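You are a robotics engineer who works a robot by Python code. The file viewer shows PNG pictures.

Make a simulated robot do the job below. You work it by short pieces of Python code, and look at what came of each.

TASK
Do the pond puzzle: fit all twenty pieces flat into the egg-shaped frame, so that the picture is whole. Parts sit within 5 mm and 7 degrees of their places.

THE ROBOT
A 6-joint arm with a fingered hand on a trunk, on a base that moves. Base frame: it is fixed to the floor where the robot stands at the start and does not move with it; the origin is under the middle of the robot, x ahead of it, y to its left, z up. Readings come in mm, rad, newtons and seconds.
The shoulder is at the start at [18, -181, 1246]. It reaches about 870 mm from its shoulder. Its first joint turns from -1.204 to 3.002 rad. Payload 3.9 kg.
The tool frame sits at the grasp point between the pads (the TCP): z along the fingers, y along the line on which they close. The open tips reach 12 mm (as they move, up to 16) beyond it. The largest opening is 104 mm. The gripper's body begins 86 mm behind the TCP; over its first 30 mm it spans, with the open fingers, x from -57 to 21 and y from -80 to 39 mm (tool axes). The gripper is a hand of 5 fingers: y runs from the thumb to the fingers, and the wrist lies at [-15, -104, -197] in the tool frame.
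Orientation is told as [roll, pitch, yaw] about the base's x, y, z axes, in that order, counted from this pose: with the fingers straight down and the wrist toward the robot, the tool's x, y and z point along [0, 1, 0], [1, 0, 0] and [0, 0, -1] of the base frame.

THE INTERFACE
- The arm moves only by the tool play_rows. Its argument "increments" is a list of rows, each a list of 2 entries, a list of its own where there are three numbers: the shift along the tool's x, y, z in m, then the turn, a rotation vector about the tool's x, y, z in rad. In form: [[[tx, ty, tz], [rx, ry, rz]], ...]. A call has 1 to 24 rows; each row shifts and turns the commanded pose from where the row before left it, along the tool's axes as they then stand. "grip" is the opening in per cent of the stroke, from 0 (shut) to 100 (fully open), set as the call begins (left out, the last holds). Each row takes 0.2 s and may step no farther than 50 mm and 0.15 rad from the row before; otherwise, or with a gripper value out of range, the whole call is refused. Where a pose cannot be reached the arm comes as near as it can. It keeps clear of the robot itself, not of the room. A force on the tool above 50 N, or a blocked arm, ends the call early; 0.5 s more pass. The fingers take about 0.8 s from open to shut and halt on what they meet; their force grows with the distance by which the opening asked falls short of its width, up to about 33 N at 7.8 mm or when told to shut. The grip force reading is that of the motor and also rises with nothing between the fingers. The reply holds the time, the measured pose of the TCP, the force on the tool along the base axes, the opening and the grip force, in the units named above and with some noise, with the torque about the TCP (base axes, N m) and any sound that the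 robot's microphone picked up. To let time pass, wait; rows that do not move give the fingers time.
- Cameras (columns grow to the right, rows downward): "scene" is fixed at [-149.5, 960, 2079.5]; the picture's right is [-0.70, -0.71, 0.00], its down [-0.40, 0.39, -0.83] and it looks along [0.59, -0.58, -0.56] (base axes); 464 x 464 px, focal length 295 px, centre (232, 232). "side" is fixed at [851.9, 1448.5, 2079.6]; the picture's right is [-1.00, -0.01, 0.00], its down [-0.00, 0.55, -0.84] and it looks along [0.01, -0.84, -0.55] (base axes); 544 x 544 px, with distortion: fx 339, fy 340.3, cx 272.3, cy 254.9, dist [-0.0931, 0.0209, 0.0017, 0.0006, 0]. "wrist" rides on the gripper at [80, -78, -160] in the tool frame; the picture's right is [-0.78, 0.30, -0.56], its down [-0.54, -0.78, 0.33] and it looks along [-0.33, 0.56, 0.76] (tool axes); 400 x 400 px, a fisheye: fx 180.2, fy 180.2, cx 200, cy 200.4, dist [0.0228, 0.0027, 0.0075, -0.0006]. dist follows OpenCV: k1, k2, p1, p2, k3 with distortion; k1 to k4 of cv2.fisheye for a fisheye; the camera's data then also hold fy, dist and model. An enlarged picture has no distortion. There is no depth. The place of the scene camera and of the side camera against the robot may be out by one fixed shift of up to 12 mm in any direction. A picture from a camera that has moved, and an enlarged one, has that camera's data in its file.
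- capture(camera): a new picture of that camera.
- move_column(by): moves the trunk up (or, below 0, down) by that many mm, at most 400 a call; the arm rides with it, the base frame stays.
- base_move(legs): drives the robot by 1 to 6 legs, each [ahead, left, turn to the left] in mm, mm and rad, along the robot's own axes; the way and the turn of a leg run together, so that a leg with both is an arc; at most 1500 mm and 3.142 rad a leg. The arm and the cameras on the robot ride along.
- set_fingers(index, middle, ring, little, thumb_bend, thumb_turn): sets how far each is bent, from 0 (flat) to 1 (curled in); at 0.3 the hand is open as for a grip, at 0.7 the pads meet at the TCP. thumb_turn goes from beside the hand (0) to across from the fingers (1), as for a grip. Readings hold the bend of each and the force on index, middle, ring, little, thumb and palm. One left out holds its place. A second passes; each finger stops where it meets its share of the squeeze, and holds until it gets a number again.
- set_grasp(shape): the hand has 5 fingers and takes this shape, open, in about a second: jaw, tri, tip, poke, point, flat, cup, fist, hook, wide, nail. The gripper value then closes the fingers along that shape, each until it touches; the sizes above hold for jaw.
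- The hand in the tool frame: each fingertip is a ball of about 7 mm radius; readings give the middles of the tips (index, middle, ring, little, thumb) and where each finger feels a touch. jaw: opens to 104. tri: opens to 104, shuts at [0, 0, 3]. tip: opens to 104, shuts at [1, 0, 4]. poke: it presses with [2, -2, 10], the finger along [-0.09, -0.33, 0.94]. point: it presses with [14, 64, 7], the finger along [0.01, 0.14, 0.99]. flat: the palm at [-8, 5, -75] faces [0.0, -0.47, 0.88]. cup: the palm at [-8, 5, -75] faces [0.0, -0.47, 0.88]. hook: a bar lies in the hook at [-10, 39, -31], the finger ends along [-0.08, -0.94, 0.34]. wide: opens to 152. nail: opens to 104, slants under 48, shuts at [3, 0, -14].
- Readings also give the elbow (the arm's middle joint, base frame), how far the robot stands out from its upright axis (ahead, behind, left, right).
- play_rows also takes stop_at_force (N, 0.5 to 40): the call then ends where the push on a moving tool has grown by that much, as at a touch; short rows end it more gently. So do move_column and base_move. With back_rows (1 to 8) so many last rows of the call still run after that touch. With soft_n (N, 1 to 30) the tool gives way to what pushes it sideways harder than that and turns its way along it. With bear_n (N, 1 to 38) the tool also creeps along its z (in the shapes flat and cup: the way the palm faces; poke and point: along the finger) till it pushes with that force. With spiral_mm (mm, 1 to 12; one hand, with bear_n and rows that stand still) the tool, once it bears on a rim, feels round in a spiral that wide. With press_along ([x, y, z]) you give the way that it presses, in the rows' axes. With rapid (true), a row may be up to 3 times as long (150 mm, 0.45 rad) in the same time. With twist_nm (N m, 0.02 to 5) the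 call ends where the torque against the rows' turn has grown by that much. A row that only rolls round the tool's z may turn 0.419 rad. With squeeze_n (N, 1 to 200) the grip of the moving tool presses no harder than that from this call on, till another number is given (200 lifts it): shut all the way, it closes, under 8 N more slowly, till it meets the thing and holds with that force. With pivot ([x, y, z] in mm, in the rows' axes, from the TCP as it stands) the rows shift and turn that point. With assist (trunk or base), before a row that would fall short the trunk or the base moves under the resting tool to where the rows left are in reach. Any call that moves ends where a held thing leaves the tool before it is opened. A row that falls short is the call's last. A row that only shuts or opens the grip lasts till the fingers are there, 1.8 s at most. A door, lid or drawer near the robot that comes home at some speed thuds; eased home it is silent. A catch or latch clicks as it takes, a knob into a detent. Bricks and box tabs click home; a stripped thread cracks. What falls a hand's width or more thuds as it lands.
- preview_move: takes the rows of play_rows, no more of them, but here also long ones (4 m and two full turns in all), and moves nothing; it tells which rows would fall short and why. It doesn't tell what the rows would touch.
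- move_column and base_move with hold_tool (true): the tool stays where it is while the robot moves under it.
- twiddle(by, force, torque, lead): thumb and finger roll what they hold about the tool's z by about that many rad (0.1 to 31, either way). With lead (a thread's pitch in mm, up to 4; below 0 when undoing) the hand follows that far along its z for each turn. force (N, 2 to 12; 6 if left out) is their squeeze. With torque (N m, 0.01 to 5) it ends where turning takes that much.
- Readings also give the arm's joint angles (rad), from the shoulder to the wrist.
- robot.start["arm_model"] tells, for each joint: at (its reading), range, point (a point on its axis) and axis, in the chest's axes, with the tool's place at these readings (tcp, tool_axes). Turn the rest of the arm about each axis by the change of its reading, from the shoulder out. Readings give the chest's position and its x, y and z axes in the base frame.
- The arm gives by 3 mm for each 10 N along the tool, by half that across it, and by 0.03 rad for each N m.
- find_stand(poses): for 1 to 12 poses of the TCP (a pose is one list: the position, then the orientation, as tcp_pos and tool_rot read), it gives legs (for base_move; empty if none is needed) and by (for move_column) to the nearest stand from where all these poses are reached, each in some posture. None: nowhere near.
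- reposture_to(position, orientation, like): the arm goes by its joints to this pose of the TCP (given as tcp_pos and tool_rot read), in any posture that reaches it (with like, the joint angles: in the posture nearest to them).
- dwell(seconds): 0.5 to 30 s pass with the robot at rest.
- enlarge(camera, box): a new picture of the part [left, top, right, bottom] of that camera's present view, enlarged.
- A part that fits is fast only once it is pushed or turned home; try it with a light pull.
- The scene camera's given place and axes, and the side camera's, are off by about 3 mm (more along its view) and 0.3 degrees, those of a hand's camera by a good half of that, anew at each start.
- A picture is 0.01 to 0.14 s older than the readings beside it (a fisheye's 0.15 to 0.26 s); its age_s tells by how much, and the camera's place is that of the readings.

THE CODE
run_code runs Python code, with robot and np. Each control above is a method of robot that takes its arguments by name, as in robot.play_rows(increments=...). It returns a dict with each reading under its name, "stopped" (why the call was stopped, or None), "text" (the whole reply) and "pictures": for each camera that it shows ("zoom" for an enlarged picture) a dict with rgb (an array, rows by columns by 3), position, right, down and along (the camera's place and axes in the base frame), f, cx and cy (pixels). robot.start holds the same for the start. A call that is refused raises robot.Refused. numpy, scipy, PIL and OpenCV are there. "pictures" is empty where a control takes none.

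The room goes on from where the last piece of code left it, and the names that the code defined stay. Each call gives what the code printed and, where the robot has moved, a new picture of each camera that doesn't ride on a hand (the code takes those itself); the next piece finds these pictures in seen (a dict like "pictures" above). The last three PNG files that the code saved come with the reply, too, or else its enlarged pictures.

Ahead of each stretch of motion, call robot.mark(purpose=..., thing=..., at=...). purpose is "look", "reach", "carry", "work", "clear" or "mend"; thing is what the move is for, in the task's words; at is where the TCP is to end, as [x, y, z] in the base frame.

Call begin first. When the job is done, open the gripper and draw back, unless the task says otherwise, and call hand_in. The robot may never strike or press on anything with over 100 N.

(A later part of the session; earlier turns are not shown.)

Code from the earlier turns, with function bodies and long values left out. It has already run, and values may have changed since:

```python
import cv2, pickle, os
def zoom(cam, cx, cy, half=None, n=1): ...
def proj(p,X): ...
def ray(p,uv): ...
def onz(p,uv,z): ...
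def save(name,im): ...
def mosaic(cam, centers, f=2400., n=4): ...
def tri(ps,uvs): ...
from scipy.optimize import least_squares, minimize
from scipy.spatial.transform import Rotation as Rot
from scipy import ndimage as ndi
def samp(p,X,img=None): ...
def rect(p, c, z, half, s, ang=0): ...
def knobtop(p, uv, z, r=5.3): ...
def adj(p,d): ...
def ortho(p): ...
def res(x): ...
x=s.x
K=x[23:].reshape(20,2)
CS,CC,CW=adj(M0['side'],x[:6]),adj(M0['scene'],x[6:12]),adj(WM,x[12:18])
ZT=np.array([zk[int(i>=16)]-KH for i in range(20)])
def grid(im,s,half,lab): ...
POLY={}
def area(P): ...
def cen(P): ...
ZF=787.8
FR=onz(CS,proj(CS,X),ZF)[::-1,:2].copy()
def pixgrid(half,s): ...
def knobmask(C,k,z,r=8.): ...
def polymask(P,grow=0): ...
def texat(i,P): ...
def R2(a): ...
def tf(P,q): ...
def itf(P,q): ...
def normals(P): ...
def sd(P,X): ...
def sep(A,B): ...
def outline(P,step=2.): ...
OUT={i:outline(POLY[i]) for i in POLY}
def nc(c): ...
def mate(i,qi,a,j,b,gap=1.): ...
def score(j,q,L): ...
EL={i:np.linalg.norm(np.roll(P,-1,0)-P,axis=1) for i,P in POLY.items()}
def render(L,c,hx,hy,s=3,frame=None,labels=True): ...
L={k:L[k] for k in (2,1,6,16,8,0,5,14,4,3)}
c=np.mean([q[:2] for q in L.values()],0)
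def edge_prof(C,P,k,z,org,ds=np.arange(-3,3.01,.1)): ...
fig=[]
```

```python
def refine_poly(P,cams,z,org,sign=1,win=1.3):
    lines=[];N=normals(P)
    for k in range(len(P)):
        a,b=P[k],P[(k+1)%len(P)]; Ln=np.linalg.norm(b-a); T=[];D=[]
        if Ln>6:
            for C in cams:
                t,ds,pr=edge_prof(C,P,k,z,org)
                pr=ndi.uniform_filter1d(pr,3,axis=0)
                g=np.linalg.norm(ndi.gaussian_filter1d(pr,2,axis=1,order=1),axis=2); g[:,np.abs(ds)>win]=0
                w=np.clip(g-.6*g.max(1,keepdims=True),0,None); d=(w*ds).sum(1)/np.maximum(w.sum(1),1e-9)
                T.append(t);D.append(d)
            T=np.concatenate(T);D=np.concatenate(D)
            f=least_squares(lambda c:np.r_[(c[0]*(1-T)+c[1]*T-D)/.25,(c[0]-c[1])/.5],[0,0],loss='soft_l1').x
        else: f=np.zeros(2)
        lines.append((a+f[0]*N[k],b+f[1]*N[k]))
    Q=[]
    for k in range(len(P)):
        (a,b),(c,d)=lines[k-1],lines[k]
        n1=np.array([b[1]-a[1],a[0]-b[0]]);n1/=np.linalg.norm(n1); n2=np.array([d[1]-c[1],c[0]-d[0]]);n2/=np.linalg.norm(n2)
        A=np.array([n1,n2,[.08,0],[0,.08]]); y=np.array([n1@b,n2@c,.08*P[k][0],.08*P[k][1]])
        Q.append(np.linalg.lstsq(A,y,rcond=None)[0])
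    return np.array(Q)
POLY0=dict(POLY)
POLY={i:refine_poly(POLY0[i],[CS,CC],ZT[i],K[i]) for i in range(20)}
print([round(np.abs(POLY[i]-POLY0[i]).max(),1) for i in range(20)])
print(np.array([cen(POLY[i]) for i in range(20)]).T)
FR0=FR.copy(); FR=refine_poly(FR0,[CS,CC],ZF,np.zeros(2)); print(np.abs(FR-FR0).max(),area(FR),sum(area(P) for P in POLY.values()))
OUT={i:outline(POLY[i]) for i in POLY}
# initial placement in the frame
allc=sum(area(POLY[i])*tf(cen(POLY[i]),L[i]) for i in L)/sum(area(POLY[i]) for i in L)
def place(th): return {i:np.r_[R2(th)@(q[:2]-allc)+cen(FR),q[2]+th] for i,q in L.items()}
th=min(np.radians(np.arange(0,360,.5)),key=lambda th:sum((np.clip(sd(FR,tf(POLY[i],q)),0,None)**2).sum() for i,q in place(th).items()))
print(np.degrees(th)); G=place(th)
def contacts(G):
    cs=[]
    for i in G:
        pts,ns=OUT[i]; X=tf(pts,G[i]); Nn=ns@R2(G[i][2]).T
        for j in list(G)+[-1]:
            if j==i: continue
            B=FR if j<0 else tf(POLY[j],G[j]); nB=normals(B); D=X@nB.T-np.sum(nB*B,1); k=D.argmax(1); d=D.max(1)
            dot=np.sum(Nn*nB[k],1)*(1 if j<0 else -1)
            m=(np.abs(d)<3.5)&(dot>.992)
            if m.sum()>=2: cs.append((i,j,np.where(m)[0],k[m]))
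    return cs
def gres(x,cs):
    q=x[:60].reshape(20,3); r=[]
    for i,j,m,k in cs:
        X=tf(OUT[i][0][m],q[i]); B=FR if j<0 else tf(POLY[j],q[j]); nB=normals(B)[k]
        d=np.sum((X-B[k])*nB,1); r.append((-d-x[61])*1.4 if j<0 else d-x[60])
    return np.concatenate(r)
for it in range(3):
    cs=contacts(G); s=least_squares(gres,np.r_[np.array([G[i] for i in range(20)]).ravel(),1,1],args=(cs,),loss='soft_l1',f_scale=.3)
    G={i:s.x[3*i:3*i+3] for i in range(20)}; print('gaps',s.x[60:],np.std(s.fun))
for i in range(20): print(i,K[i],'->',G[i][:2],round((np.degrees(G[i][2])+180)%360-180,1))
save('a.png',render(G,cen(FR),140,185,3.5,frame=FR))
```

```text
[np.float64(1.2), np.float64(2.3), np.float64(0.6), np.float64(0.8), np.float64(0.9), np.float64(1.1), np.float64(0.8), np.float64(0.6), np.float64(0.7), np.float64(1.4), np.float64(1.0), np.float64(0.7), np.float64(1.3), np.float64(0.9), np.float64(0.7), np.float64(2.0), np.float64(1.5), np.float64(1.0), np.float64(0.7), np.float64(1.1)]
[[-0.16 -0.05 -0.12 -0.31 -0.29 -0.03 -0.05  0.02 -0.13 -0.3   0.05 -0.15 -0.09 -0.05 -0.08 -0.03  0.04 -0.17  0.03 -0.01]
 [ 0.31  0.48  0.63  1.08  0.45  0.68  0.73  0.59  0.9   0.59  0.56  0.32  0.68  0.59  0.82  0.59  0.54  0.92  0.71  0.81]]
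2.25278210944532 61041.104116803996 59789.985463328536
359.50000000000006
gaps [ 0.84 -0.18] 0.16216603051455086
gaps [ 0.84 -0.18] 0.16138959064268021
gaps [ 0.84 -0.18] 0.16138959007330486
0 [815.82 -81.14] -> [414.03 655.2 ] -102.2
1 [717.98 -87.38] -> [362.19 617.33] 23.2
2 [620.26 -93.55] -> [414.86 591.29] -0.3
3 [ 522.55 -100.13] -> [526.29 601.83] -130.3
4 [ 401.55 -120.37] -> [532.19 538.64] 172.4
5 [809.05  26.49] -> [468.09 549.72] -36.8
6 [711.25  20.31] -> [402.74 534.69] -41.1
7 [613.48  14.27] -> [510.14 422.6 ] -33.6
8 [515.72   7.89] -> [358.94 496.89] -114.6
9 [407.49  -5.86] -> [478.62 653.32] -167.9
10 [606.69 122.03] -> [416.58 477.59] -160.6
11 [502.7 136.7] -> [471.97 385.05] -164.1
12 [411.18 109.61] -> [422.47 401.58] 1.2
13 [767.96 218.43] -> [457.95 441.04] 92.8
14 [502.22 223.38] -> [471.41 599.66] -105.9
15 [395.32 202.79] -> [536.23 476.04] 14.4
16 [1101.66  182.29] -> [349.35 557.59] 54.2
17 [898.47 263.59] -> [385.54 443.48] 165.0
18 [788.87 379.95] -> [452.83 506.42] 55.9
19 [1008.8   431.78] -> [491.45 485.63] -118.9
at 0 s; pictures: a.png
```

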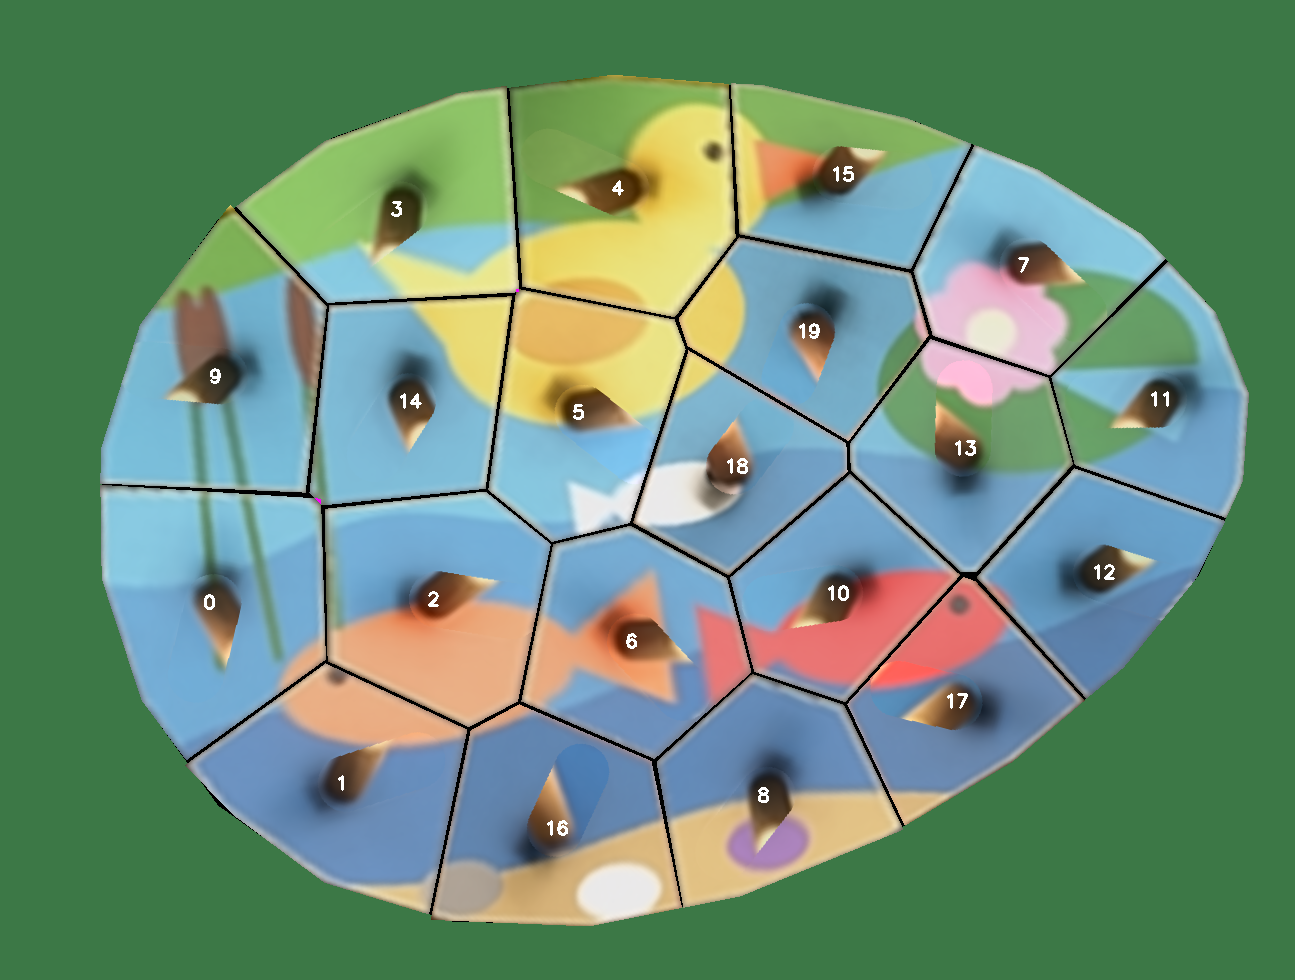

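```python
# recentre on centroids (knob axis)
for i in range(20):
    c=cen(POLY[i]); 
CEN={i:cen(POLY[i]) for i in range(20)}
def fs(poses):
    r=robot.find_stand(poses=[list(map(float,p)) for p in poses]); return r['text'] if isinstance(r,dict) and 'text' in r else r
for i in (16,19,17,18,0,13,4,15):
    for yaw in (0,):
        print(i,K[i],fs([[K[i][0],K[i][1],795,0,0,yaw]]))
print(fs([[440,540,795,0,0,0]]))
print(fs([[440,540,795,0,0,0],[600,0,795,0,0,0]]))
p=zoom('side',400,300,half=130); save('a.png',cv2.resize(p['rgb'],None,fx=2,fy=2,interpolation=cv2.INTER_CUBIC))
p=zoom('scene',330,310,half=134); save('b.png',cv2.resize(p['rgb'],None,fx=2,fy=2,interpolation=cv2.INTER_CUBIC))
```

```text
16 [1101.66  182.29] legs: None
by: None
19 [1008.8   431.78] legs: None
by: None
17 [898.47 263.59] legs: [[150.0, 225.0, 0.0], [0.0, 0.0, 0.524]]
by: -200.0
18 [788.87 379.95] legs: [[150.0, 225.0, 0.0], [0.0, 0.0, 0.262]]
by: -200.0
0 [815.82 -81.14] legs: [[150.0, 150.0, 0.0]]
by: -200.0
13 [767.96 218.43] legs: [[75.0, 75.0, 0.0], [0.0, 0.0, 0.262]]
by: -300.0
4 [ 401.55 -120.37] legs: [[0.0, 75.0, 0.0]]
by: -100.0
15 [395.32 202.79] legs: [[-150.0, 150.0, 0.0], [0.0, 0.0, 0.262]]
by: 0.0
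legs: [[-75.0, 375.0, 0.0], [0.0, 0.0, 0.524]]
by: 0.0
legs: [[-150.0, 300.0, 0.0], [0.0, 0.0, 0.524]]
by: -200.0
at 0 s; pictures: scene, side, a.png, b.png
```

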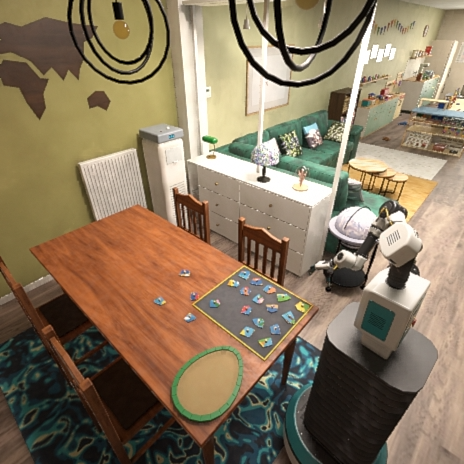

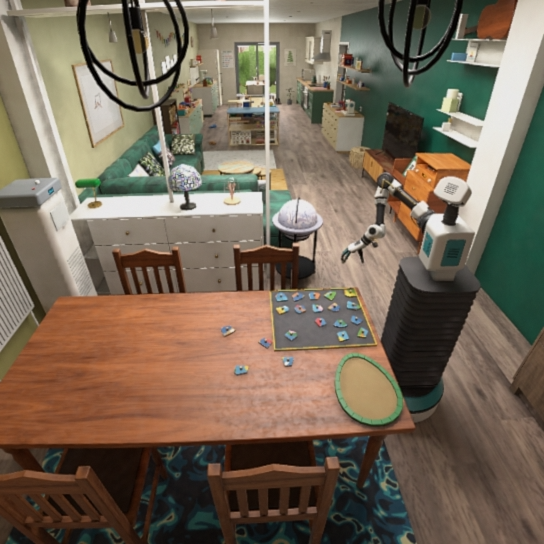

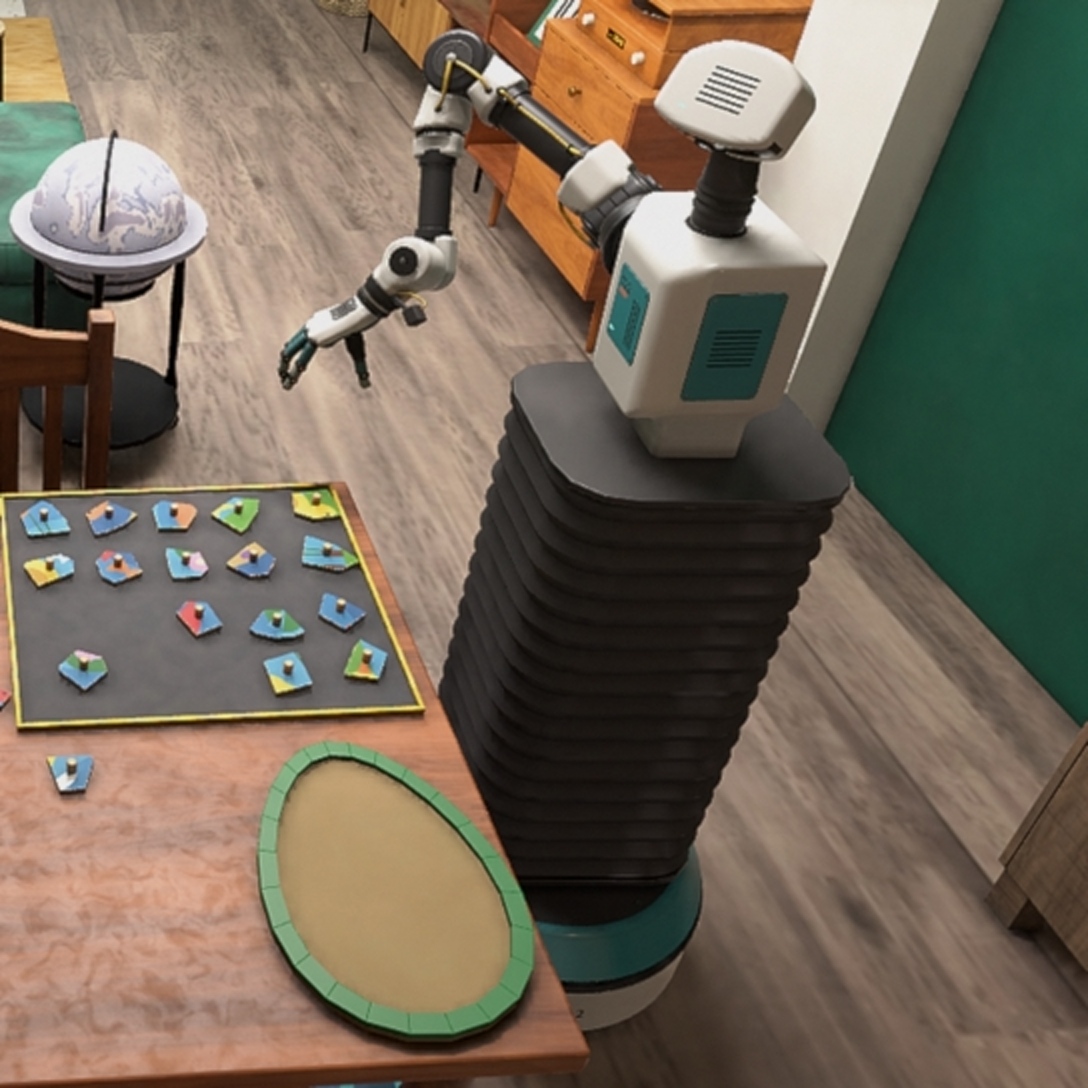

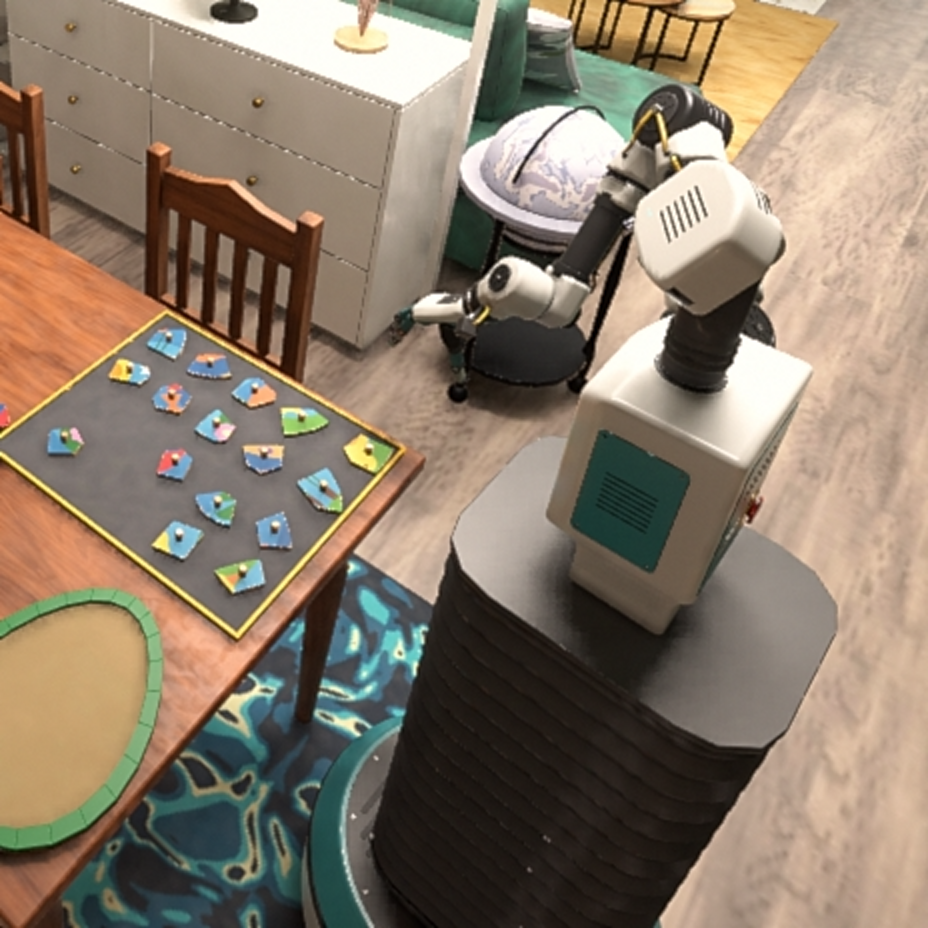

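```python
DS,DC=x[:6].copy(),x[6:12].copy()
def zc(cam,cx,cy,half=None,n=1):
    p=zoom(cam,cx,cy,half,n); ortho(p); return adj(p,DS if cam=='side' else DC)
ps=zc('side',400,300,130); pc=zc('scene',330,310,134)
def T2(a,b): return tri([ps,pc],[np.array(a)/2,np.array(b)/2])
print('table corner R',T2((345,483),(424,462)))
print('chair post top',T2((101,316),(309,217)))
# column top outline
for z in (980,1000,1020,1040):
    a=onz(ps,np.array([(512,385),(530,367),(588,497),(565,480),(820,503),(850,478)])/2,z); b=onz(pc,np.array([(452,540),(460,515),(535,440),(727,745),(765,745),(836,630),(833,598)])/2,z)
    print(z,a[:,:2].round().tolist(),b[:,:2].round().tolist())
print('leg foot',onz(pc,np.array([303,718])/2,0))
print('table',onz(CS,np.array([(1102,127),(1541,1160),(882,1193),(474,148)],float),771))
def topv(p,z,c=(300,250),half=(700,700),s=.7):
    im=np.clip(rect(p,c,z,half,s),0,255).astype(np.uint8)
    for gx in range(-400,1001,100):
        v=int((c[0]-gx+half[0])*s); cv2.line(im,(0,v),(im.shape[1],v),(255,255,255) if gx==0 else (0,255,255),1); cv2.putText(im,str(gx),(2,v-2),0,.4,(255,255,255))
    for gy in range(-400,1001,100):
        u=int((c[1]-gy+half[1])*s); cv2.line(im,(u,0),(u,im.shape[0]),(255,255,255) if gy==0 else (0,255,255),1); cv2.putText(im,str(gy),(u+2,12),0,.4,(255,255,255))
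    return im
save('a.png',np.hstack([topv(ps,1020,(0,0),(350,350),1),topv(pc,1020,(0,0),(350,350),1)]))
pc2=zc('scene',290,350,114); save('b.png',topv(pc2,0))
p=zoom('side',380,440,half=70); save('c.png',p['rgb']); ps3=p
```

```text
table corner R (array([ 337.06, -193.19,  764.59]), [np.float64(3.5488666039288033), np.float64(3.548866603928775)])
chair post top (array([ 723.52, -353.46,  979.2 ]), [np.float64(1.3754361309673182), np.float64(1.3754361309673662)])
980 [[130.0, -160.0], [89.0, -208.0], [112.0, 99.0], [129.0, 64.0], [-184.0, 109.0], [-251.0, 57.0]] [[161.0, 86.0], [174.0, 44.0], [169.0, -146.0], [-181.0, 106.0], [-209.0, 77.0], [-220.0, -125.0], [-204.0, -169.0]]
1000 [[144.0, -130.0], [103.0, -177.0], [125.0, 123.0], [143.0, 89.0], [-166.0, 133.0], [-230.0, 82.0]] [[155.0, 102.0], [168.0, 61.0], [163.0, -126.0], [-181.0, 122.0], [-208.0, 93.0], [-218.0, -105.0], [-203.0, -149.0]]
1020 [[157.0, -101.0], [117.0, -147.0], [139.0, 148.0], [156.0, 114.0], [-147.0, 158.0], [-210.0, 107.0]] [[150.0, 118.0], [163.0, 77.0], [157.0, -106.0], [-180.0, 137.0], [-207.0, 110.0], [-217.0, -85.0], [-202.0, -128.0]]
1040 [[170.0, -72.0], [131.0, -117.0], [152.0, 173.0], [169.0, 139.0], [-128.0, 182.0], [-190.0, 133.0]] [[144.0, 134.0], [157.0, 94.0], [151.0, -86.0], [-179.0, 153.0], [-206.0, 126.0], [-216.0, -66.0], [-201.0, -107.0]]
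leg foot [417.65 -90.73   0.  ]
table [[ 337.16 -192.38  771.  ]
 [ 282.31  716.54  771.  ]
 [ 647.89  737.46  771.  ]
 [ 882.29 -159.65  771.  ]]
at 0 s; pictures: a.png, b.png, c.png
```

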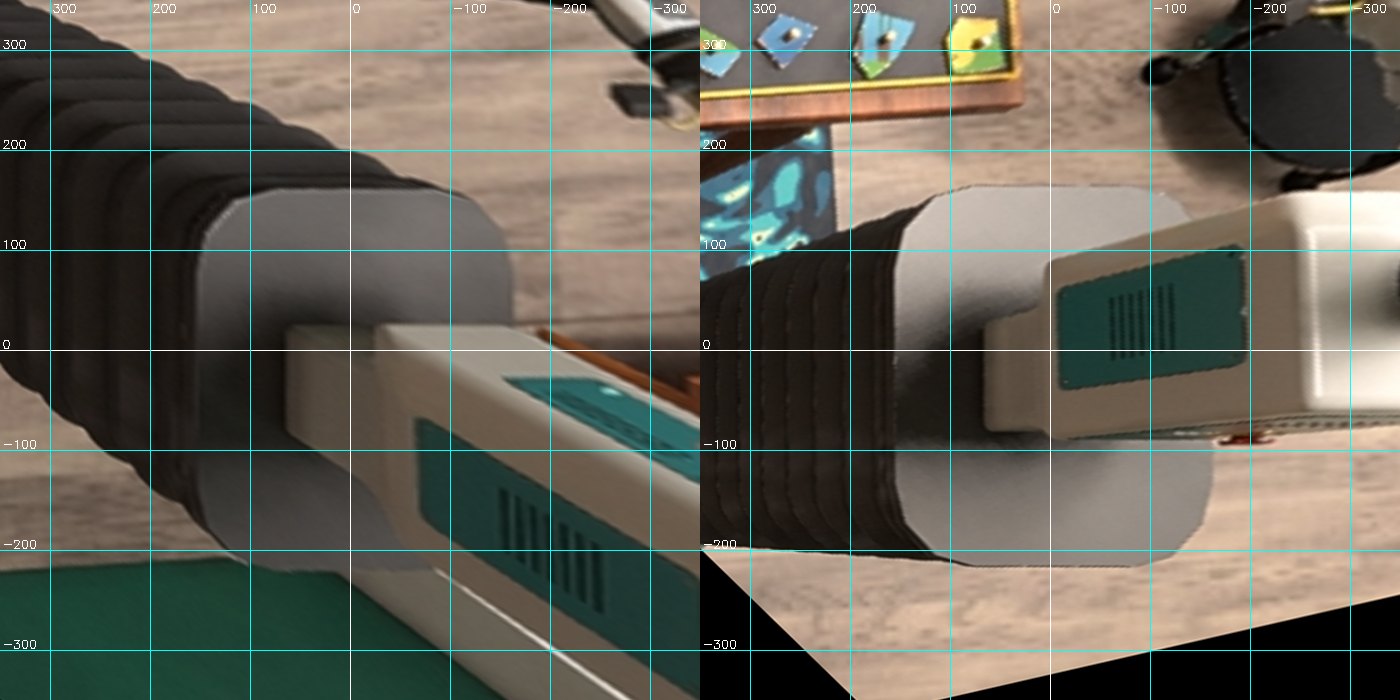

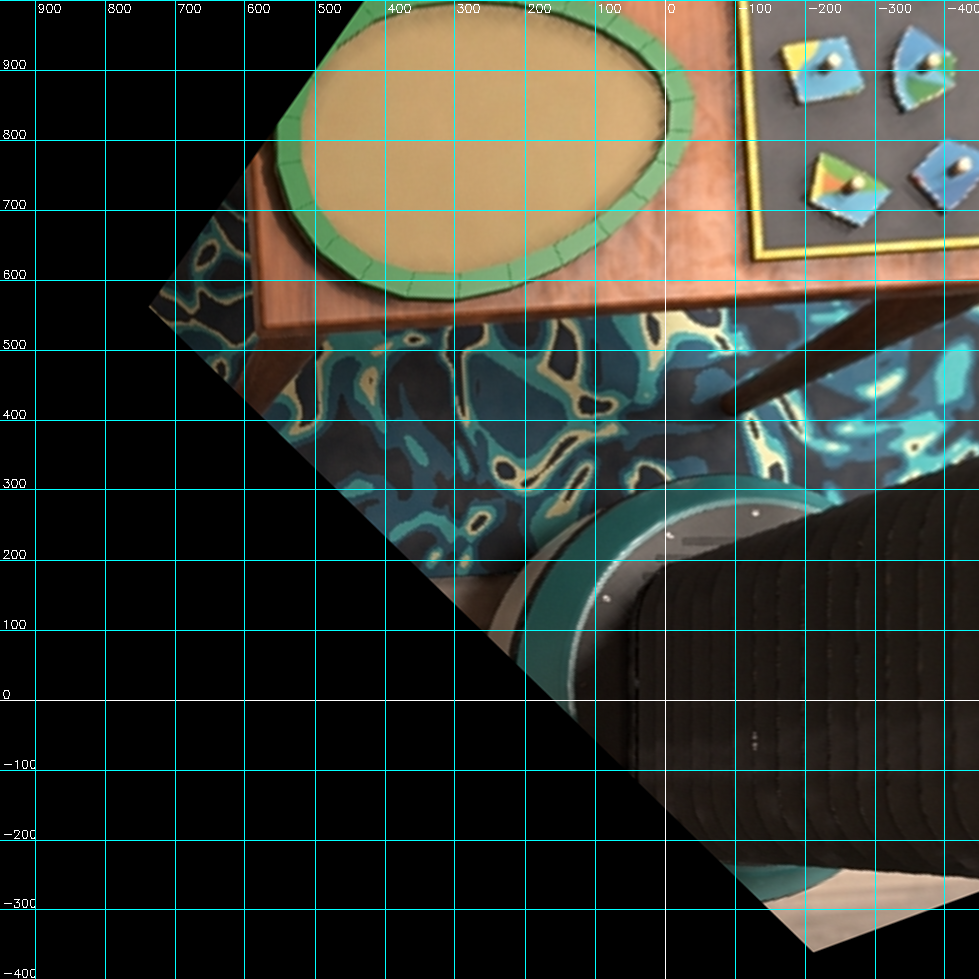

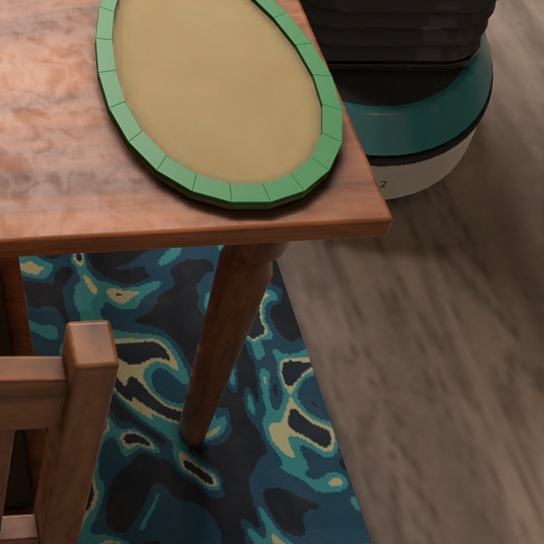

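```python
AM=robot.start['arm_model']
AX=np.array(AM['axis'],float); PT=np.array(AM['point'],float); Q0=np.array(AM['at']); RNG=np.array(AM['range'])
JI=[0,1,3,4,5,6]
for j in JI: AX[j]/=np.linalg.norm(AX[j])
TA=np.array(AM['tool_axes']).T; U_,_,V_=np.linalg.svd(TA); TA=U_@V_; TP=np.array(AM['tcp'])
def rv(a,t):
    Kx=np.array([[0,-a[2],a[1]],[a[2],0,-a[0]],[-a[1],a[0],0]]); return np.eye(3)+np.sin(t)*Kx+(1-np.cos(t))*Kx@Kx
def fk(q):
    R=np.eye(3); t=np.zeros(3); ax=[];pt=[]
    for j in JI:
        ax.append(R@AX[j]); pt.append(R@PT[j]+t)
        Rj=rv(AX[j],q[j]-Q0[j]); t=R@(PT[j]-Rj@PT[j])+t; R=R@Rj
    return R@TP+t,R@TA,np.array(ax),np.array(pt)
R0=np.array([[0,1,0],[1,0,0],[0,0,-1.]]).T
def Rtool(rpy): return Rot.from_euler('xyz',rpy).as_matrix()@R0
def rpy_of(R): return Rot.from_matrix(R@R0.T).as_euler('xyz')
def logR(R): return Rot.from_matrix(R).as_rotvec()
def ik(p,R,q,it=60):
    q=q.copy()
    for _ in range(it):
        pp,RR,ax,pt=fk(q); e=np.r_[(p-pp)/200,logR(R@RR.T)]
        if np.abs(e).max()<2e-4: break
        J=np.vstack([np.cross(ax,pp-pt).T/200,ax.T])
        d=J.T@np.linalg.solve(J@J.T+1e-4*np.eye(6),e); d*=min(1,.35/np.abs(d).max())
        q[JI]=np.clip(q[JI]+d,RNG[JI,0],RNG[JI,1])
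    return q,np.abs(e).max()
def Rz(a): return Rot.from_euler('z',a).as_matrix()
CH0=np.array(robot.start['chest position']); CA0=np.array(robot.start['chest axes']).T
def chest(bx,by,h,dz): return Rz(h)@(CH0+[0,0,dz])+[bx,by,0],Rz(h)@CA0
pp,RR,ax,pt=fk(Q0); print(CA0@pp+CH0,(CA0@pt.T).T+CH0)
for q4 in (0.035,.1,.2,.3,.5,.7,1.0):
    q=Q0.copy(); q[3]=q4; pt=fk(q)[3]; print(q4,np.linalg.norm(pt[4]-pt[1]))
print('wrist in tool',TA.T@(PT[5]-TP),'j7 axis',TA.T@AX[6], 'j7 pt',TA.T@(PT[6]-TP))
r=robot.preview_move(increments=[[[0.3,0.1,0.1],[0,0,0]]]); print(r['text'])
```

```text
[ 385.35 -224.65  941.31] [[  19.03 -111.9  1246.6 ]
 [  18.93 -181.6  1246.59]
 [ 194.87 -439.16 1361.25]
 [ 226.07 -397.09 1274.32]
 [ 280.99 -239.47 1138.66]
 [ 314.08 -239.43 1094.76]]
0.035 638.0502551467704
0.1 639.4600380440392
0.2 640.3245041392482
0.3 639.6061857816899
0.5 633.4327013883981
0.7 621.0033817101558
1.0 590.928826609065
wrist in tool [ -15.04 -104.43 -197.29] j7 axis [-0.   0.6  0.8] j7 pt [ -14.96  -71.32 -153.4 ]
would fall short: row 1 (row 1: joint 2 at its end (1 is at the shoulder); short by 289.0 mm and 0.0 rad; no clear posture reaches the last pose from here; it does with the base 0.0 mm ahead and 300.0 to the left; with assist the robot looks for a place from which the rows are in reach)
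fingertips at the last pose, as now bent (base frame): [[543.0, 80.0, 837.0], [544.0, 63.0, 836.0], [544.0, 46.0, 840.0], [542.0, 31.0, 859.0], [426.0, 74.0, 838.0]]
at 0 s; pictures: scene, side
```

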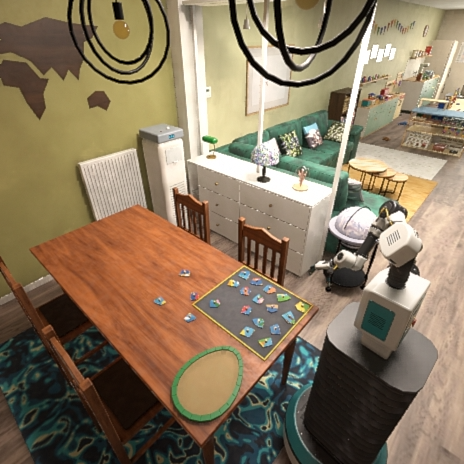

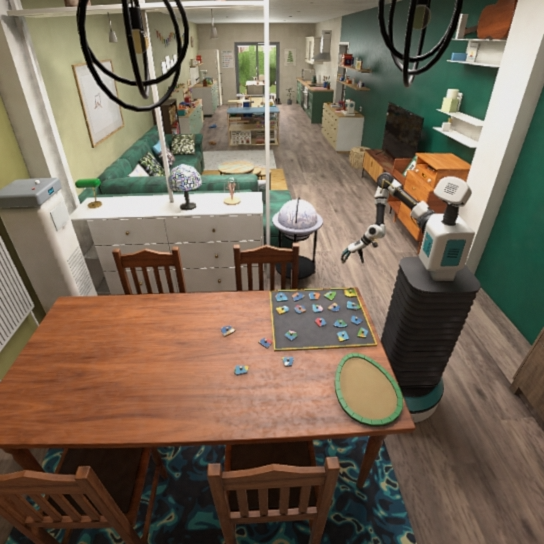

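```python
SH=PT[1].copy(); WR=PT[5].copy(); WT=TA.T@(WR-TP)
def sub1(w,u,v):
    up=u-w*(w@u); vp=v-w*(w@v); return np.arctan2(w@np.cross(up,vp),up@vp)
def sub2(w1,w2,u,v):
    c=w1@w2; a=(c*(w2@u)-w1@v)/(c*c-1); b=(c*(w1@v)-w2@u)/(c*c-1); x_=np.cross(w1,w2)
    g2=(u@u-a*a-b*b-2*a*b*c)/(x_@x_)
    if g2<0: return []
    out=[]
    for sg in (1,-1):
        z=a*w1+b*w2+sg*np.sqrt(g2)*x_; out.append((sub1(w1,z,v),sub1(w2,u,z)))
    return out
q4s=np.linspace(.2,2.513,400); d4=np.array([np.linalg.norm(rv(AX[3],t-Q0[3])@(WR-PT[3])+PT[3]-SH) for t in q4s])
def wrapj(v,j):
    for k in (0,-1,1):
        t=v+2*np.pi*k
        if RNG[j,0]<=t<=RNG[j,1]: return t
    return None
def ikall(p,R):
    w=p+R@WT-SH; d=np.linalg.norm(w)
    if d>d4[0] or d<d4[-1]: return []
    q4=np.interp(-d,-d4,q4s); R4=rv(AX[3],q4-Q0[3]); u=R4@(WR-PT[3])+PT[3]-SH; sols=[]
    for t1,t2 in sub2(AX[0],AX[1],u,w):
        q1,q2=wrapj(t1+Q0[0],0),wrapj(t2+Q0[1],1)
        if q1 is None or q2 is None: continue
        Ra=rv(AX[0],t1)@rv(AX[1],t2)@R4; Rw=Ra.T@R@TA.T
        for t5,t6 in sub2(AX[4],AX[5],AX[6],Rw@AX[6]):
            Rr=(rv(AX[4],t5)@rv(AX[5],t6)).T@Rw; t7=sub1(AX[6],AX[5],Rr@AX[5])
            q=[q1,q2,0,q4,wrapj(t5+Q0[4],4),wrapj(t6+Q0[5],5),wrapj(t7+Q0[6],6)]
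            if None not in q: sols.append(np.array(q))
    return sols
print(ikall(TP,TA))
import matplotlib; matplotlib.use('Agg'); import matplotlib.pyplot as plt
fig,axs=plt.subplots(2,4,figsize=(18,10))
xs=np.arange(-100,800,40); ys=np.arange(-950,300,40); yaws=np.radians(np.arange(-180,180,20))
for c_,dz in enumerate((100,0,-120,-240)):
    cp,cR=chest(0,0,0,dz); N=np.zeros((2,len(xs),len(ys)))
    for a,X_ in enumerate(xs):
        for b,Y_ in enumerate(ys):
            for yw in yaws:
                so=ikall(cR.T@(np.array([X_,Y_,800.])-cp),cR.T@Rz(yw)@R0)
                N[0,a,b]+=any(q[1]>1.57 for q in so); N[1,a,b]+=any(q[1]<1.57 for q in so)
    for r_ in range(2):
        axs[r_,c_].pcolormesh(-ys,xs,N[r_]*20,vmin=0,vmax=360,cmap='nipy_spectral'); axs[r_,c_].set_title(f'dz {dz} branch {r_}'); axs[r_,c_].set_aspect('equal'); axs[r_,c_].grid()
fig.colorbar(axs[0,0].collections[0],ax=axs); fig.savefig('a.png',dpi=80)
```

```text
[array([ 0.1 , -0.03,  0.  ,  2.43, -0.03, -1.85, -0.03]), array([-0.82,  2.25,  0.  ,  2.43,  0.08, -0.82,  2.19])]
Traceback (most recent call last):
  File "code19", line 33, in <module>
    import matplotlib; matplotlib.use('Agg'); import matplotlib.pyplot as plt
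    ^^^^^^^^^^^^^^^^^
ModuleNotFoundError: No module named 'matplotlib'
at 0 s; pictures: none, as the robot has not moved
```

```python
def elbow_of(q): return SH+rv(AX[0],q[0]-Q0[0])@rv(AX[1],q[1]-Q0[1])@(PT[3]-SH)
def branch(q):
    _,_,ax,pt=fk(q); return int(np.cross(ax[0],ax[1])@(pt[4]-SH)>0)
print(branch(Q0))
xs=np.arange(-100,801,40); ys=np.arange(-950,300,40); yaws=np.radians(np.arange(-180,180,30))
rows=[[],[]]
for dz in (100,0,-120,-240):
    cp,cR=chest(0,0,0,dz); N=np.zeros((2,len(xs),len(ys)))
    for a,X_ in enumerate(xs):
        for b,Y_ in enumerate(ys):
            for yw in yaws:
                so=ikall(cR.T@(np.array([X_,Y_,800.])-cp),cR.T@Rz(yw)@R0)
                bs={branch(q) for q in so if (cR@elbow_of(q)+cp)[2]>860}
                for k in bs: N[k,a,b]+=1
    for k in range(2):
        im=cv2.applyColorMap((N[k][::-1,::-1]/12*255).astype(np.uint8),cv2.COLORMAP_TURBO)[...,::-1]; im=cv2.resize(im,None,fx=15,fy=15,interpolation=cv2.INTER_NEAREST)
        for gx in range(0,801,200):
            v=int((xs[-1]-gx)/40*15+7); cv2.line(im,(0,v),(999,v),(255,255,255)); cv2.putText(im,str(gx),(2,v-2),0,.4,(255,255,255))
        for gy in range(-800,300,200):
            u=int((ys[-1]-gy)/40*15+7); cv2.line(im,(u,0),(u,999),(255,255,255)); cv2.putText(im,str(gy),(u+2,12),0,.4,(255,255,255))
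        cv2.putText(im,f'dz{dz} br{k}',(5,335),0,.6,(255,255,255),2); rows[k].append(im)
save('a.png',np.hstack([np.vstack(r_) for r_ in rows]))
```

```text
0
at 0 s; pictures: a.png
```

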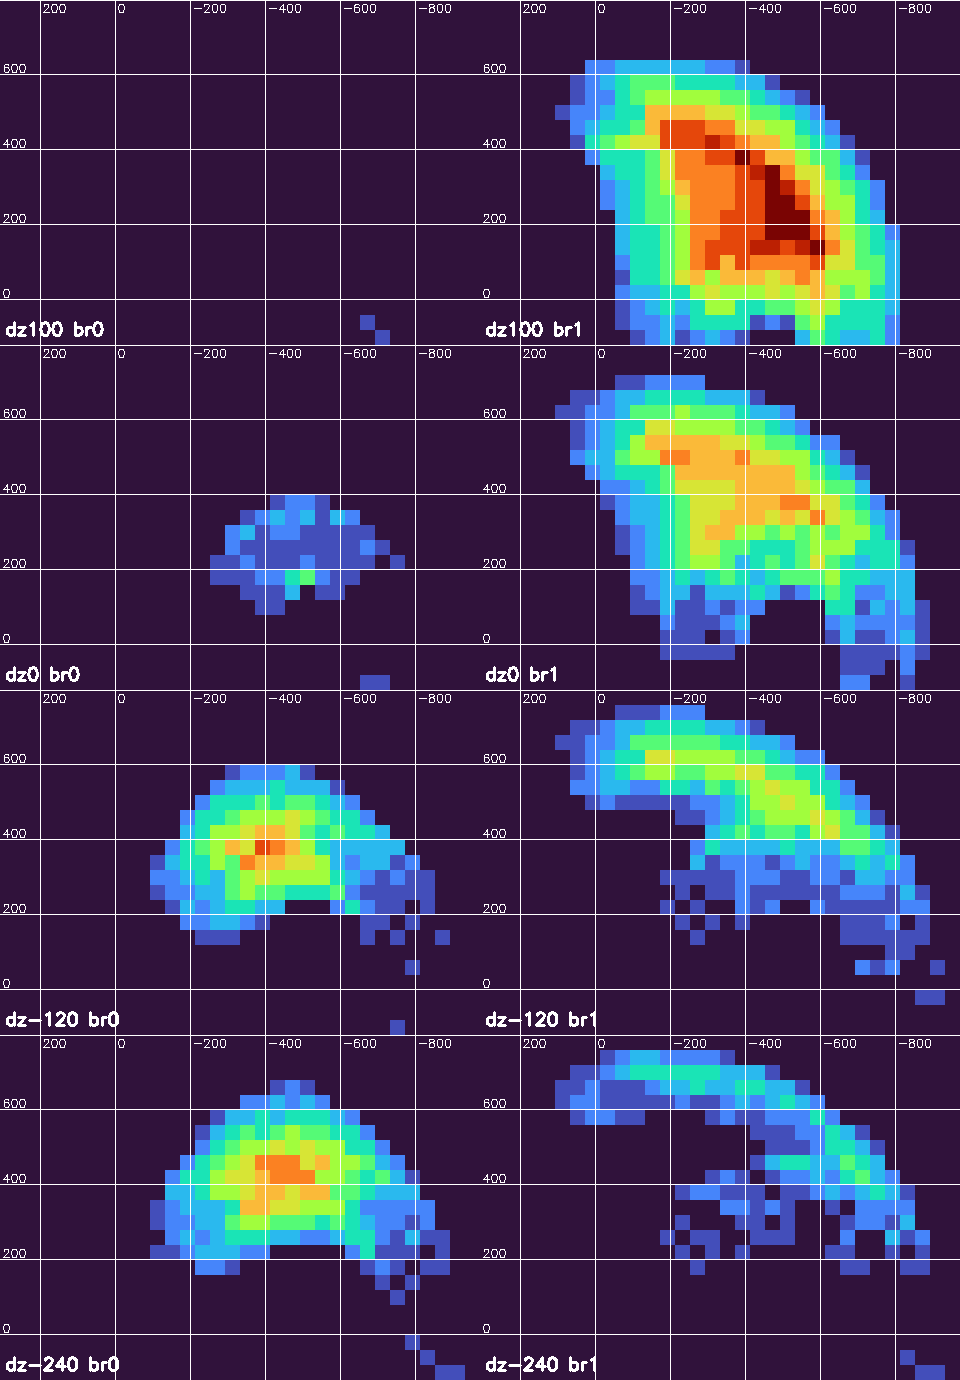

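```python
def rvv(a,t):
    Kx=np.array([[0,-a[2],a[1]],[a[2],0,-a[0]],[-a[1],a[0],0]]); t=t[...,None,None]
    return np.eye(3)+np.sin(t)*Kx+(1-np.cos(t))*(Kx@Kx)
def vsub1(w,u,v):
    up=u-w*(u@w)[...,None]; vp=v-w*(v@w)[...,None]; return np.arctan2(np.cross(up,vp)@w,np.sum(up*vp,-1))
def vsub2(w1,w2,u,v,sg):
    c=w1@w2; a=(c*(u@w2)-v@w1)/(c*c-1); b=(c*(v@w1)-u@w2)/(c*c-1); x_=np.cross(w1,w2)
    g2=(np.sum(u*u,-1)-a*a-b*b-2*a*b*c)/(x_@x_)
    z=a[...,None]*w1+b[...,None]*w2+sg*np.sqrt(np.maximum(g2,0))[...,None]*x_
    return vsub1(w1,z,v),vsub1(w2,u,z),g2
def wr(v,j): m=RNG[j].mean(); return (v-m+np.pi)%(2*np.pi)-np.pi+m
def mv(R,v): return np.einsum('...ij,...j->...i',R,v)
def colsd(X):
    # distance to the column (chest frame), rounded box
    d=np.abs(X[...,:2]-[-6,0])-[192-80,162-80]
    h=np.linalg.norm(np.maximum(d,0),axis=-1)+np.minimum(d.max(-1),0)-80; v=X[...,2]+226
    return np.where((h>0)&(v>0),np.hypot(h,v),np.maximum(h,v))
def vik(p,R,st,sw,sb=1):
    cp,cR=chest(*st) if len(st)==4 else st
    pc=(p-cp)@cR; Rc=cR.T@R
    w=pc+mv(Rc,WT)-SH; d=np.linalg.norm(w,axis=-1)
    q4=np.interp(-d,-d4,q4s); R4=rvv(AX[3],q4-Q0[3]); u=mv(R4,WR-PT[3])+PT[3]-SH
    t1,t2,g2=vsub2(AX[0],AX[1],u,w,sb)
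    R12=rvv(AX[0],t1)@rvv(AX[1],t2); Rw=np.swapaxes(R12@R4,-1,-2)@Rc@TA.T
    t5,t6,g=vsub2(AX[4],AX[5],np.broadcast_to(AX[6],w.shape),mv(Rw,AX[6]),sw)
    Rr=np.swapaxes(rvv(AX[4],t5)@rvv(AX[5],t6),-1,-2)@Rw; t7=vsub1(AX[6],np.broadcast_to(AX[5],w.shape),mv(Rr,AX[5]))
    q=np.stack([wr(t1+Q0[0],0),wr(t2+Q0[1],1),0*t1,q4,wr(t5+Q0[4],4),wr(t6+Q0[5],5),wr(t7+Q0[6],6)],-1)
    el=SH+mv(R12,PT[3]-SH); wv=w+SH
    mg=np.minimum(q-RNG[:,0],RNG[:,1]-q)[...,JI].min(-1)
    col=np.min([colsd(SH+(el-SH)*t) for t in (.6,.8,1)]+[colsd(el+(wv-el)*t) for t in (.25,.5,.75,1)],0)
    ez=(el@cR.T+cp)[...,2]
    m=np.stack([mg,(d4[0]-d)/60,np.sqrt(np.maximum(g2,0))/400-(g2<0),np.abs(q[...,5])*.7,(col-55)/100,(ez-880)/100],-1)
    return q,m
for sb in (1,-1):
    for sw in (1,-1): print(sb,sw,vik(CA0@TP+CH0,CA0@TA,(0,0,0,0),sw,sb))
TE0=np.array([337.,-192]); TEn=np.array([909.,55]); TEn/=np.linalg.norm(TEn); TAN=np.arctan2(TEn[1],TEn[0])
def standx(by,h,clr=25):
    cs=np.array([(85,80),(85,-80),(-138,80),(-138,-80)])@R2(h).T
    e=(cs@TEn).max()+82+clr
    return (TE0@TEn-e-by*TEn[1])/TEn[0]
print(standx(300,np.radians(50)),standx(100,np.radians(93)))
```

```text
1 1 (array([ 0.1 , -0.03,  0.  ,  2.43, -0.03, -1.85, -0.03]), array([ 0.08,  5.85,  0.31,  1.3 , -0.48,  0.39]))
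1 -1 (array([ 0.1 , -0.03,  0.  ,  2.43,  3.12,  1.85,  3.12]), array([-0.25,  5.85,  0.31,  1.3 , -0.48,  0.39]))
-1 1 (array([-0.82,  2.25, -0.  ,  2.43,  0.08, -0.82,  2.19]), array([0.08, 5.85, 0.31, 0.57, 1.59, 4.81]))
-1 -1 (array([-0.82,  2.25, -0.  ,  2.43, -3.06,  0.82, -0.95]), array([-0.2 ,  5.85,  0.31,  0.57,  1.59,  4.81]))
83.2864628635257 131.30544577256293
at 0 s; pictures: none, as the robot has not moved
```

```python
def wrap(a): return (a+np.pi)%(2*np.pi)-np.pi
TH={i:wrap(G[i][2]) for i in range(20)}
YW=np.radians(np.arange(-180,180,10.))
def Rzv(y): return rvv(np.array([0,0,1.]),y)@R0
def carry_margin(i,st,sw,sb=1,st2=None):
    sh=(chest(*st)[1]@SH+chest(*st)[0])[:2]
    a=K[i]-sh; b=G[i][:2]-sh; t=np.array([0,0,.15,.3,.5,.7,.85,1,1]); z=np.array([0,40,60,70,70,70,60,40,0])+800.
    ra,rb=np.linalg.norm(a),np.linalg.norm(b); aa,ab=np.arctan2(a[1],a[0]),np.arctan2(b[1],b[0])
    r=ra+(rb-ra)*t; an=aa+(ab-aa)*t; P=np.c_[sh[0]+r*np.cos(an),sh[1]+r*np.sin(an),z]
    best=(-9,0,0)
    for th in ([TH[i]] if abs(TH[i])<1.9 else [TH[i],TH[i]-np.sign(TH[i])*2*np.pi]):
        Y=YW[:,None]+th*t
        q,m=vik(np.broadcast_to(P,Y.shape+(3,)),Rzv(Y),st,sw,sb)
        mm=m.min((1,2)); mm[np.abs(np.diff(q,axis=1)).max((1,2))>1.8]=-5
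        k=mm.argmax()
        if mm[k]>best[0]: best=(mm[k],YW[k],th)
    return best
import time; t0=time.time()
RES={}
for dz in (100,40,-20):
  for h in (20,35,50,65,80):
    for by in (150,225,300,375,450):
      for back in (0,):
        st=(standx(by,np.radians(h))-back,by,np.radians(h),dz)
        RES[(dz,h,by,back)]=np.array([[carry_margin(i,st,sw)[0] for i in range(20)] for sw in (1,-1)])
print(time.time()-t0)
for sw in (0,1):
    for k in sorted(RES,key=lambda k:-np.clip(RES[k][sw],0,.2).sum())[:10]:
        print(sw,k,[i for i in range(20) if RES[k][sw][i]>.1],np.round(np.clip(RES[k][sw],0,.2).sum(),2))
```

```text
10.500565767288208
0 (100, 80, 150, 0) [13, 14, 15, 17, 18] 0.99
0 (100, 65, 225, 0) [7, 11, 13, 15] 0.71
0 (100, 50, 450, 0) [10, 13, 18] 0.65
0 (100, 50, 300, 0) [7, 11, 15] 0.64
0 (100, 65, 150, 0) [7, 15] 0.62
0 (100, 80, 225, 0) [14, 17, 18] 0.61
0 (40, 80, 150, 0) [14, 17, 18] 0.6
0 (100, 65, 300, 0) [13, 18] 0.56
0 (40, 65, 300, 0) [14, 17, 18] 0.5
0 (100, 35, 450, 0) [11, 13] 0.47
1 (100, 80, 150, 0) [6, 10, 13, 14, 15, 18] 1.17
1 (100, 65, 300, 0) [7, 10, 11, 13, 18] 0.85
1 (100, 65, 225, 0) [7, 13, 15] 0.76
1 (100, 80, 225, 0) [6, 14, 18] 0.74
1 (100, 50, 450, 0) [10, 13, 18] 0.65
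1 (40, 50, 375, 0) [7, 13, 18] 0.55
1 (100, 50, 375, 0) [11, 13] 0.55
1 (100, 65, 150, 0) [7, 15] 0.52
1 (100, 65, 375, 0) [14, 18] 0.49
1 (100, 50, 300, 0) [7, 15] 0.45
at 0 s; pictures: none, as the robot has not moved
```

```python
t0=time.time(); RES={}
for sb,dzs in ((1,(100,30)),(-1,(-160,-240,-320))):
 for dz in dzs:
  for h in (20,35,50,65,80):
    for by in (75,175,275,375,475):
      for back in (0,70,140,210,280):
        st=(standx(by,np.radians(h))-back,by,np.radians(h),dz)
        RES[(sb,dz,h,by,back)]=np.array([[carry_margin(i,st,sw,sb)[0] for i in range(20)] for sw in (1,-1)])
print(time.time()-t0)
for sb in (1,-1):
  for sw in (0,1):
    for k in sorted([k for k in RES if k[0]==sb],key=lambda k:-np.clip(RES[k][sw],0,.15).sum())[:7]:
        print(sw,k,[i for i in range(20) if RES[k][sw][i]>.08],np.round(np.clip(RES[k][sw],0,.15).sum(),2))
for i in range(20):
    k=max(RES,key=lambda k:RES[k][:,i].max()); print(i,k,RES[k][:,i])
```

```text
100.36890292167664
0 (1, 30, 50, 275, 210) [2, 7, 8, 9, 10, 11, 12, 15] 1.25
0 (1, 100, 65, 275, 210) [4, 7, 8, 10, 11, 12, 14, 15] 1.2
0 (1, 30, 35, 375, 210) [4, 7, 8, 9, 10, 11, 12, 15] 1.08
0 (1, 100, 80, 75, 0) [10, 11, 12, 13, 14, 15, 18] 1.07
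0 (1, 100, 65, 175, 140) [6, 8, 10, 11, 12, 14, 15] 1.05
0 (1, 100, 50, 375, 210) [4, 8, 9, 10, 11, 12, 15] 1.05
0 (1, 30, 65, 75, 70) [5, 7, 10, 13, 14, 15] 1.04
1 (1, 100, 80, 75, 0) [6, 12, 13, 14, 15, 18] 0.91
1 (1, 100, 80, 75, 70) [7, 10, 12, 13, 14] 0.78
1 (1, 100, 65, 275, 70) [7, 10, 11, 13, 14] 0.73
1 (1, 100, 80, 175, 0) [6, 13, 14, 15, 18] 0.73
1 (1, 100, 65, 275, 0) [7, 11, 13, 18] 0.66
1 (1, 100, 80, 175, 70) [7, 10, 11, 13, 14] 0.66
1 (1, 100, 50, 475, 0) [10, 13, 14, 18] 0.65
0 (-1, -320, 35, 375, 140) [7, 11, 13] 0.49
0 (-1, -240, 50, 275, 140) [7, 10, 13] 0.46
0 (-1, -240, 80, 75, 70) [13, 17, 18] 0.45
0 (-1, -240, 50, 375, 0) [13, 17, 18] 0.45
0 (-1, -320, 35, 475, 0) [13, 17, 18] 0.43
0 (-1, -240, 35, 375, 70) [7, 10, 13] 0.43
0 (-1, -320, 80, 75, 70) [13, 17, 18] 0.42
1 (-1, -240, 35, 475, 70) [7, 13, 18] 0.54
1 (-1, -240, 50, 375, 140) [7, 10, 13, 18] 0.51
1 (-1, -240, 35, 475, 140) [8, 10, 11] 0.49
1 (-1, -240, 50, 275, 140) [7, 10, 13] 0.46
1 (-1, -160, 35, 475, 0) [7, 13, 18] 0.45
1 (-1, -320, 35, 475, 0) [13, 17, 18] 0.45
1 (-1, -160, 35, 475, 140) [8, 10, 11] 0.44
0 (1, 100, 80, 275, 0) [-5.   -0.08]
1 (1, 100, 80, 175, 140) [ 0.12 -1.35]
2 (1, 30, 50, 275, 210) [ 0.16 -1.33]
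3 (1, 30, 20, 475, 70) [ 0.23 -1.12]
4 (1, 30, 35, 375, 210) [ 0.36 -1.12]
5 (1, 30, 65, 75, 70) [ 0.13 -1.25]
6 (1, 100, 80, 75, 0) [0.07 0.21]
7 (1, 100, 65, 75, 70) [0.4 0.4]
8 (1, 100, 50, 275, 210) [ 0.37 -0.15]
9 (1, 30, 35, 475, 210) [ 0.32 -0.86]
10 (1, 100, 50, 375, 140) [ 0.44 -0.11]
11 (1, 100, 20, 475, 140) [ 0.35 -0.67]
12 (1, 30, 35, 275, 280) [0.56 0.46]
13 (1, 30, 65, 175, 140) [0.52 0.11]
14 (1, 30, 65, 175, 210) [0.44 0.08]
15 (1, 100, 65, 175, 210) [ 0.41 -0.1 ]
16 (-1, -240, 80, 175, 0) [-1.08 -1.08]
17 (1, 30, 80, 175, 0) [ 0.28 -0.14]
18 (1, 30, 65, 275, 70) [0.46 0.23]
19 (-1, -240, 80, 275, 0) [-1.    0.03]
at 0 s; pictures: none, as the robot has not moved
```

```python
robot.mark(purpose='reach',thing='first puzzle piece (take the fingertip pinch)',at=[385,-227,938])
r=robot.set_grasp(shape='tip'); print(r['text']); LAST=r
w=robot.capture(camera='wrist'); save('a.png',cv2.resize(w['pictures']['wrist']['rgb'],(800,800),interpolation=cv2.INTER_CUBIC))
print(w.keys())
p=zoom('side',355,250,half=25); save('b.png',p['rgb'])
```

```text
time: 0.9
tcp_pos: [385.2, -227.3, 938.3]
tool_rot: [0.005, 0.004, 0.001]
contact_force: [0.0, 0.3, -0.9]
moment: [0.03, -0.02, -0.02]
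opening: 102.9
grip_force: 0.1
shape: tip
bend: [0.31, 0.9, 0.92, 0.92, 0.3, 0.97]
finger forces: [0.0, 0.0, 0.1, 0.0, 0.0, 0.0]
fingertips: [[1.7, 58.3, 2.8], [-9.1, -2.9, -41.5], [-25.0, -7.9, -50.8], [-36.7, -9.3, -55.0], [-0.2, -59.0, 2.4]]
joint angles: [-0.817, 2.248, 0.0, 2.433, 0.082, -0.815, 2.192]
elbow: [194.0, -440.2, 1358.3]
trunk travel left (down, up): [-350.0, 107.0]
robot x, y, heading: [0.6, 2.6, -0.003]
stands out: [452.0, 284.0, 284.0, 524.0]
chest position: [-20.3, -4.3, 1246.8]
chest axes: [[0.9995, 0.0001, -0.0323], [0.0, 1.0, 0.0032], [0.0323, -0.0032, 0.9995]]
dict_keys(['stopped', 'text', 'taken', 'pictures'])
at 1 s; pictures: scene, side, a.png, b.png
```

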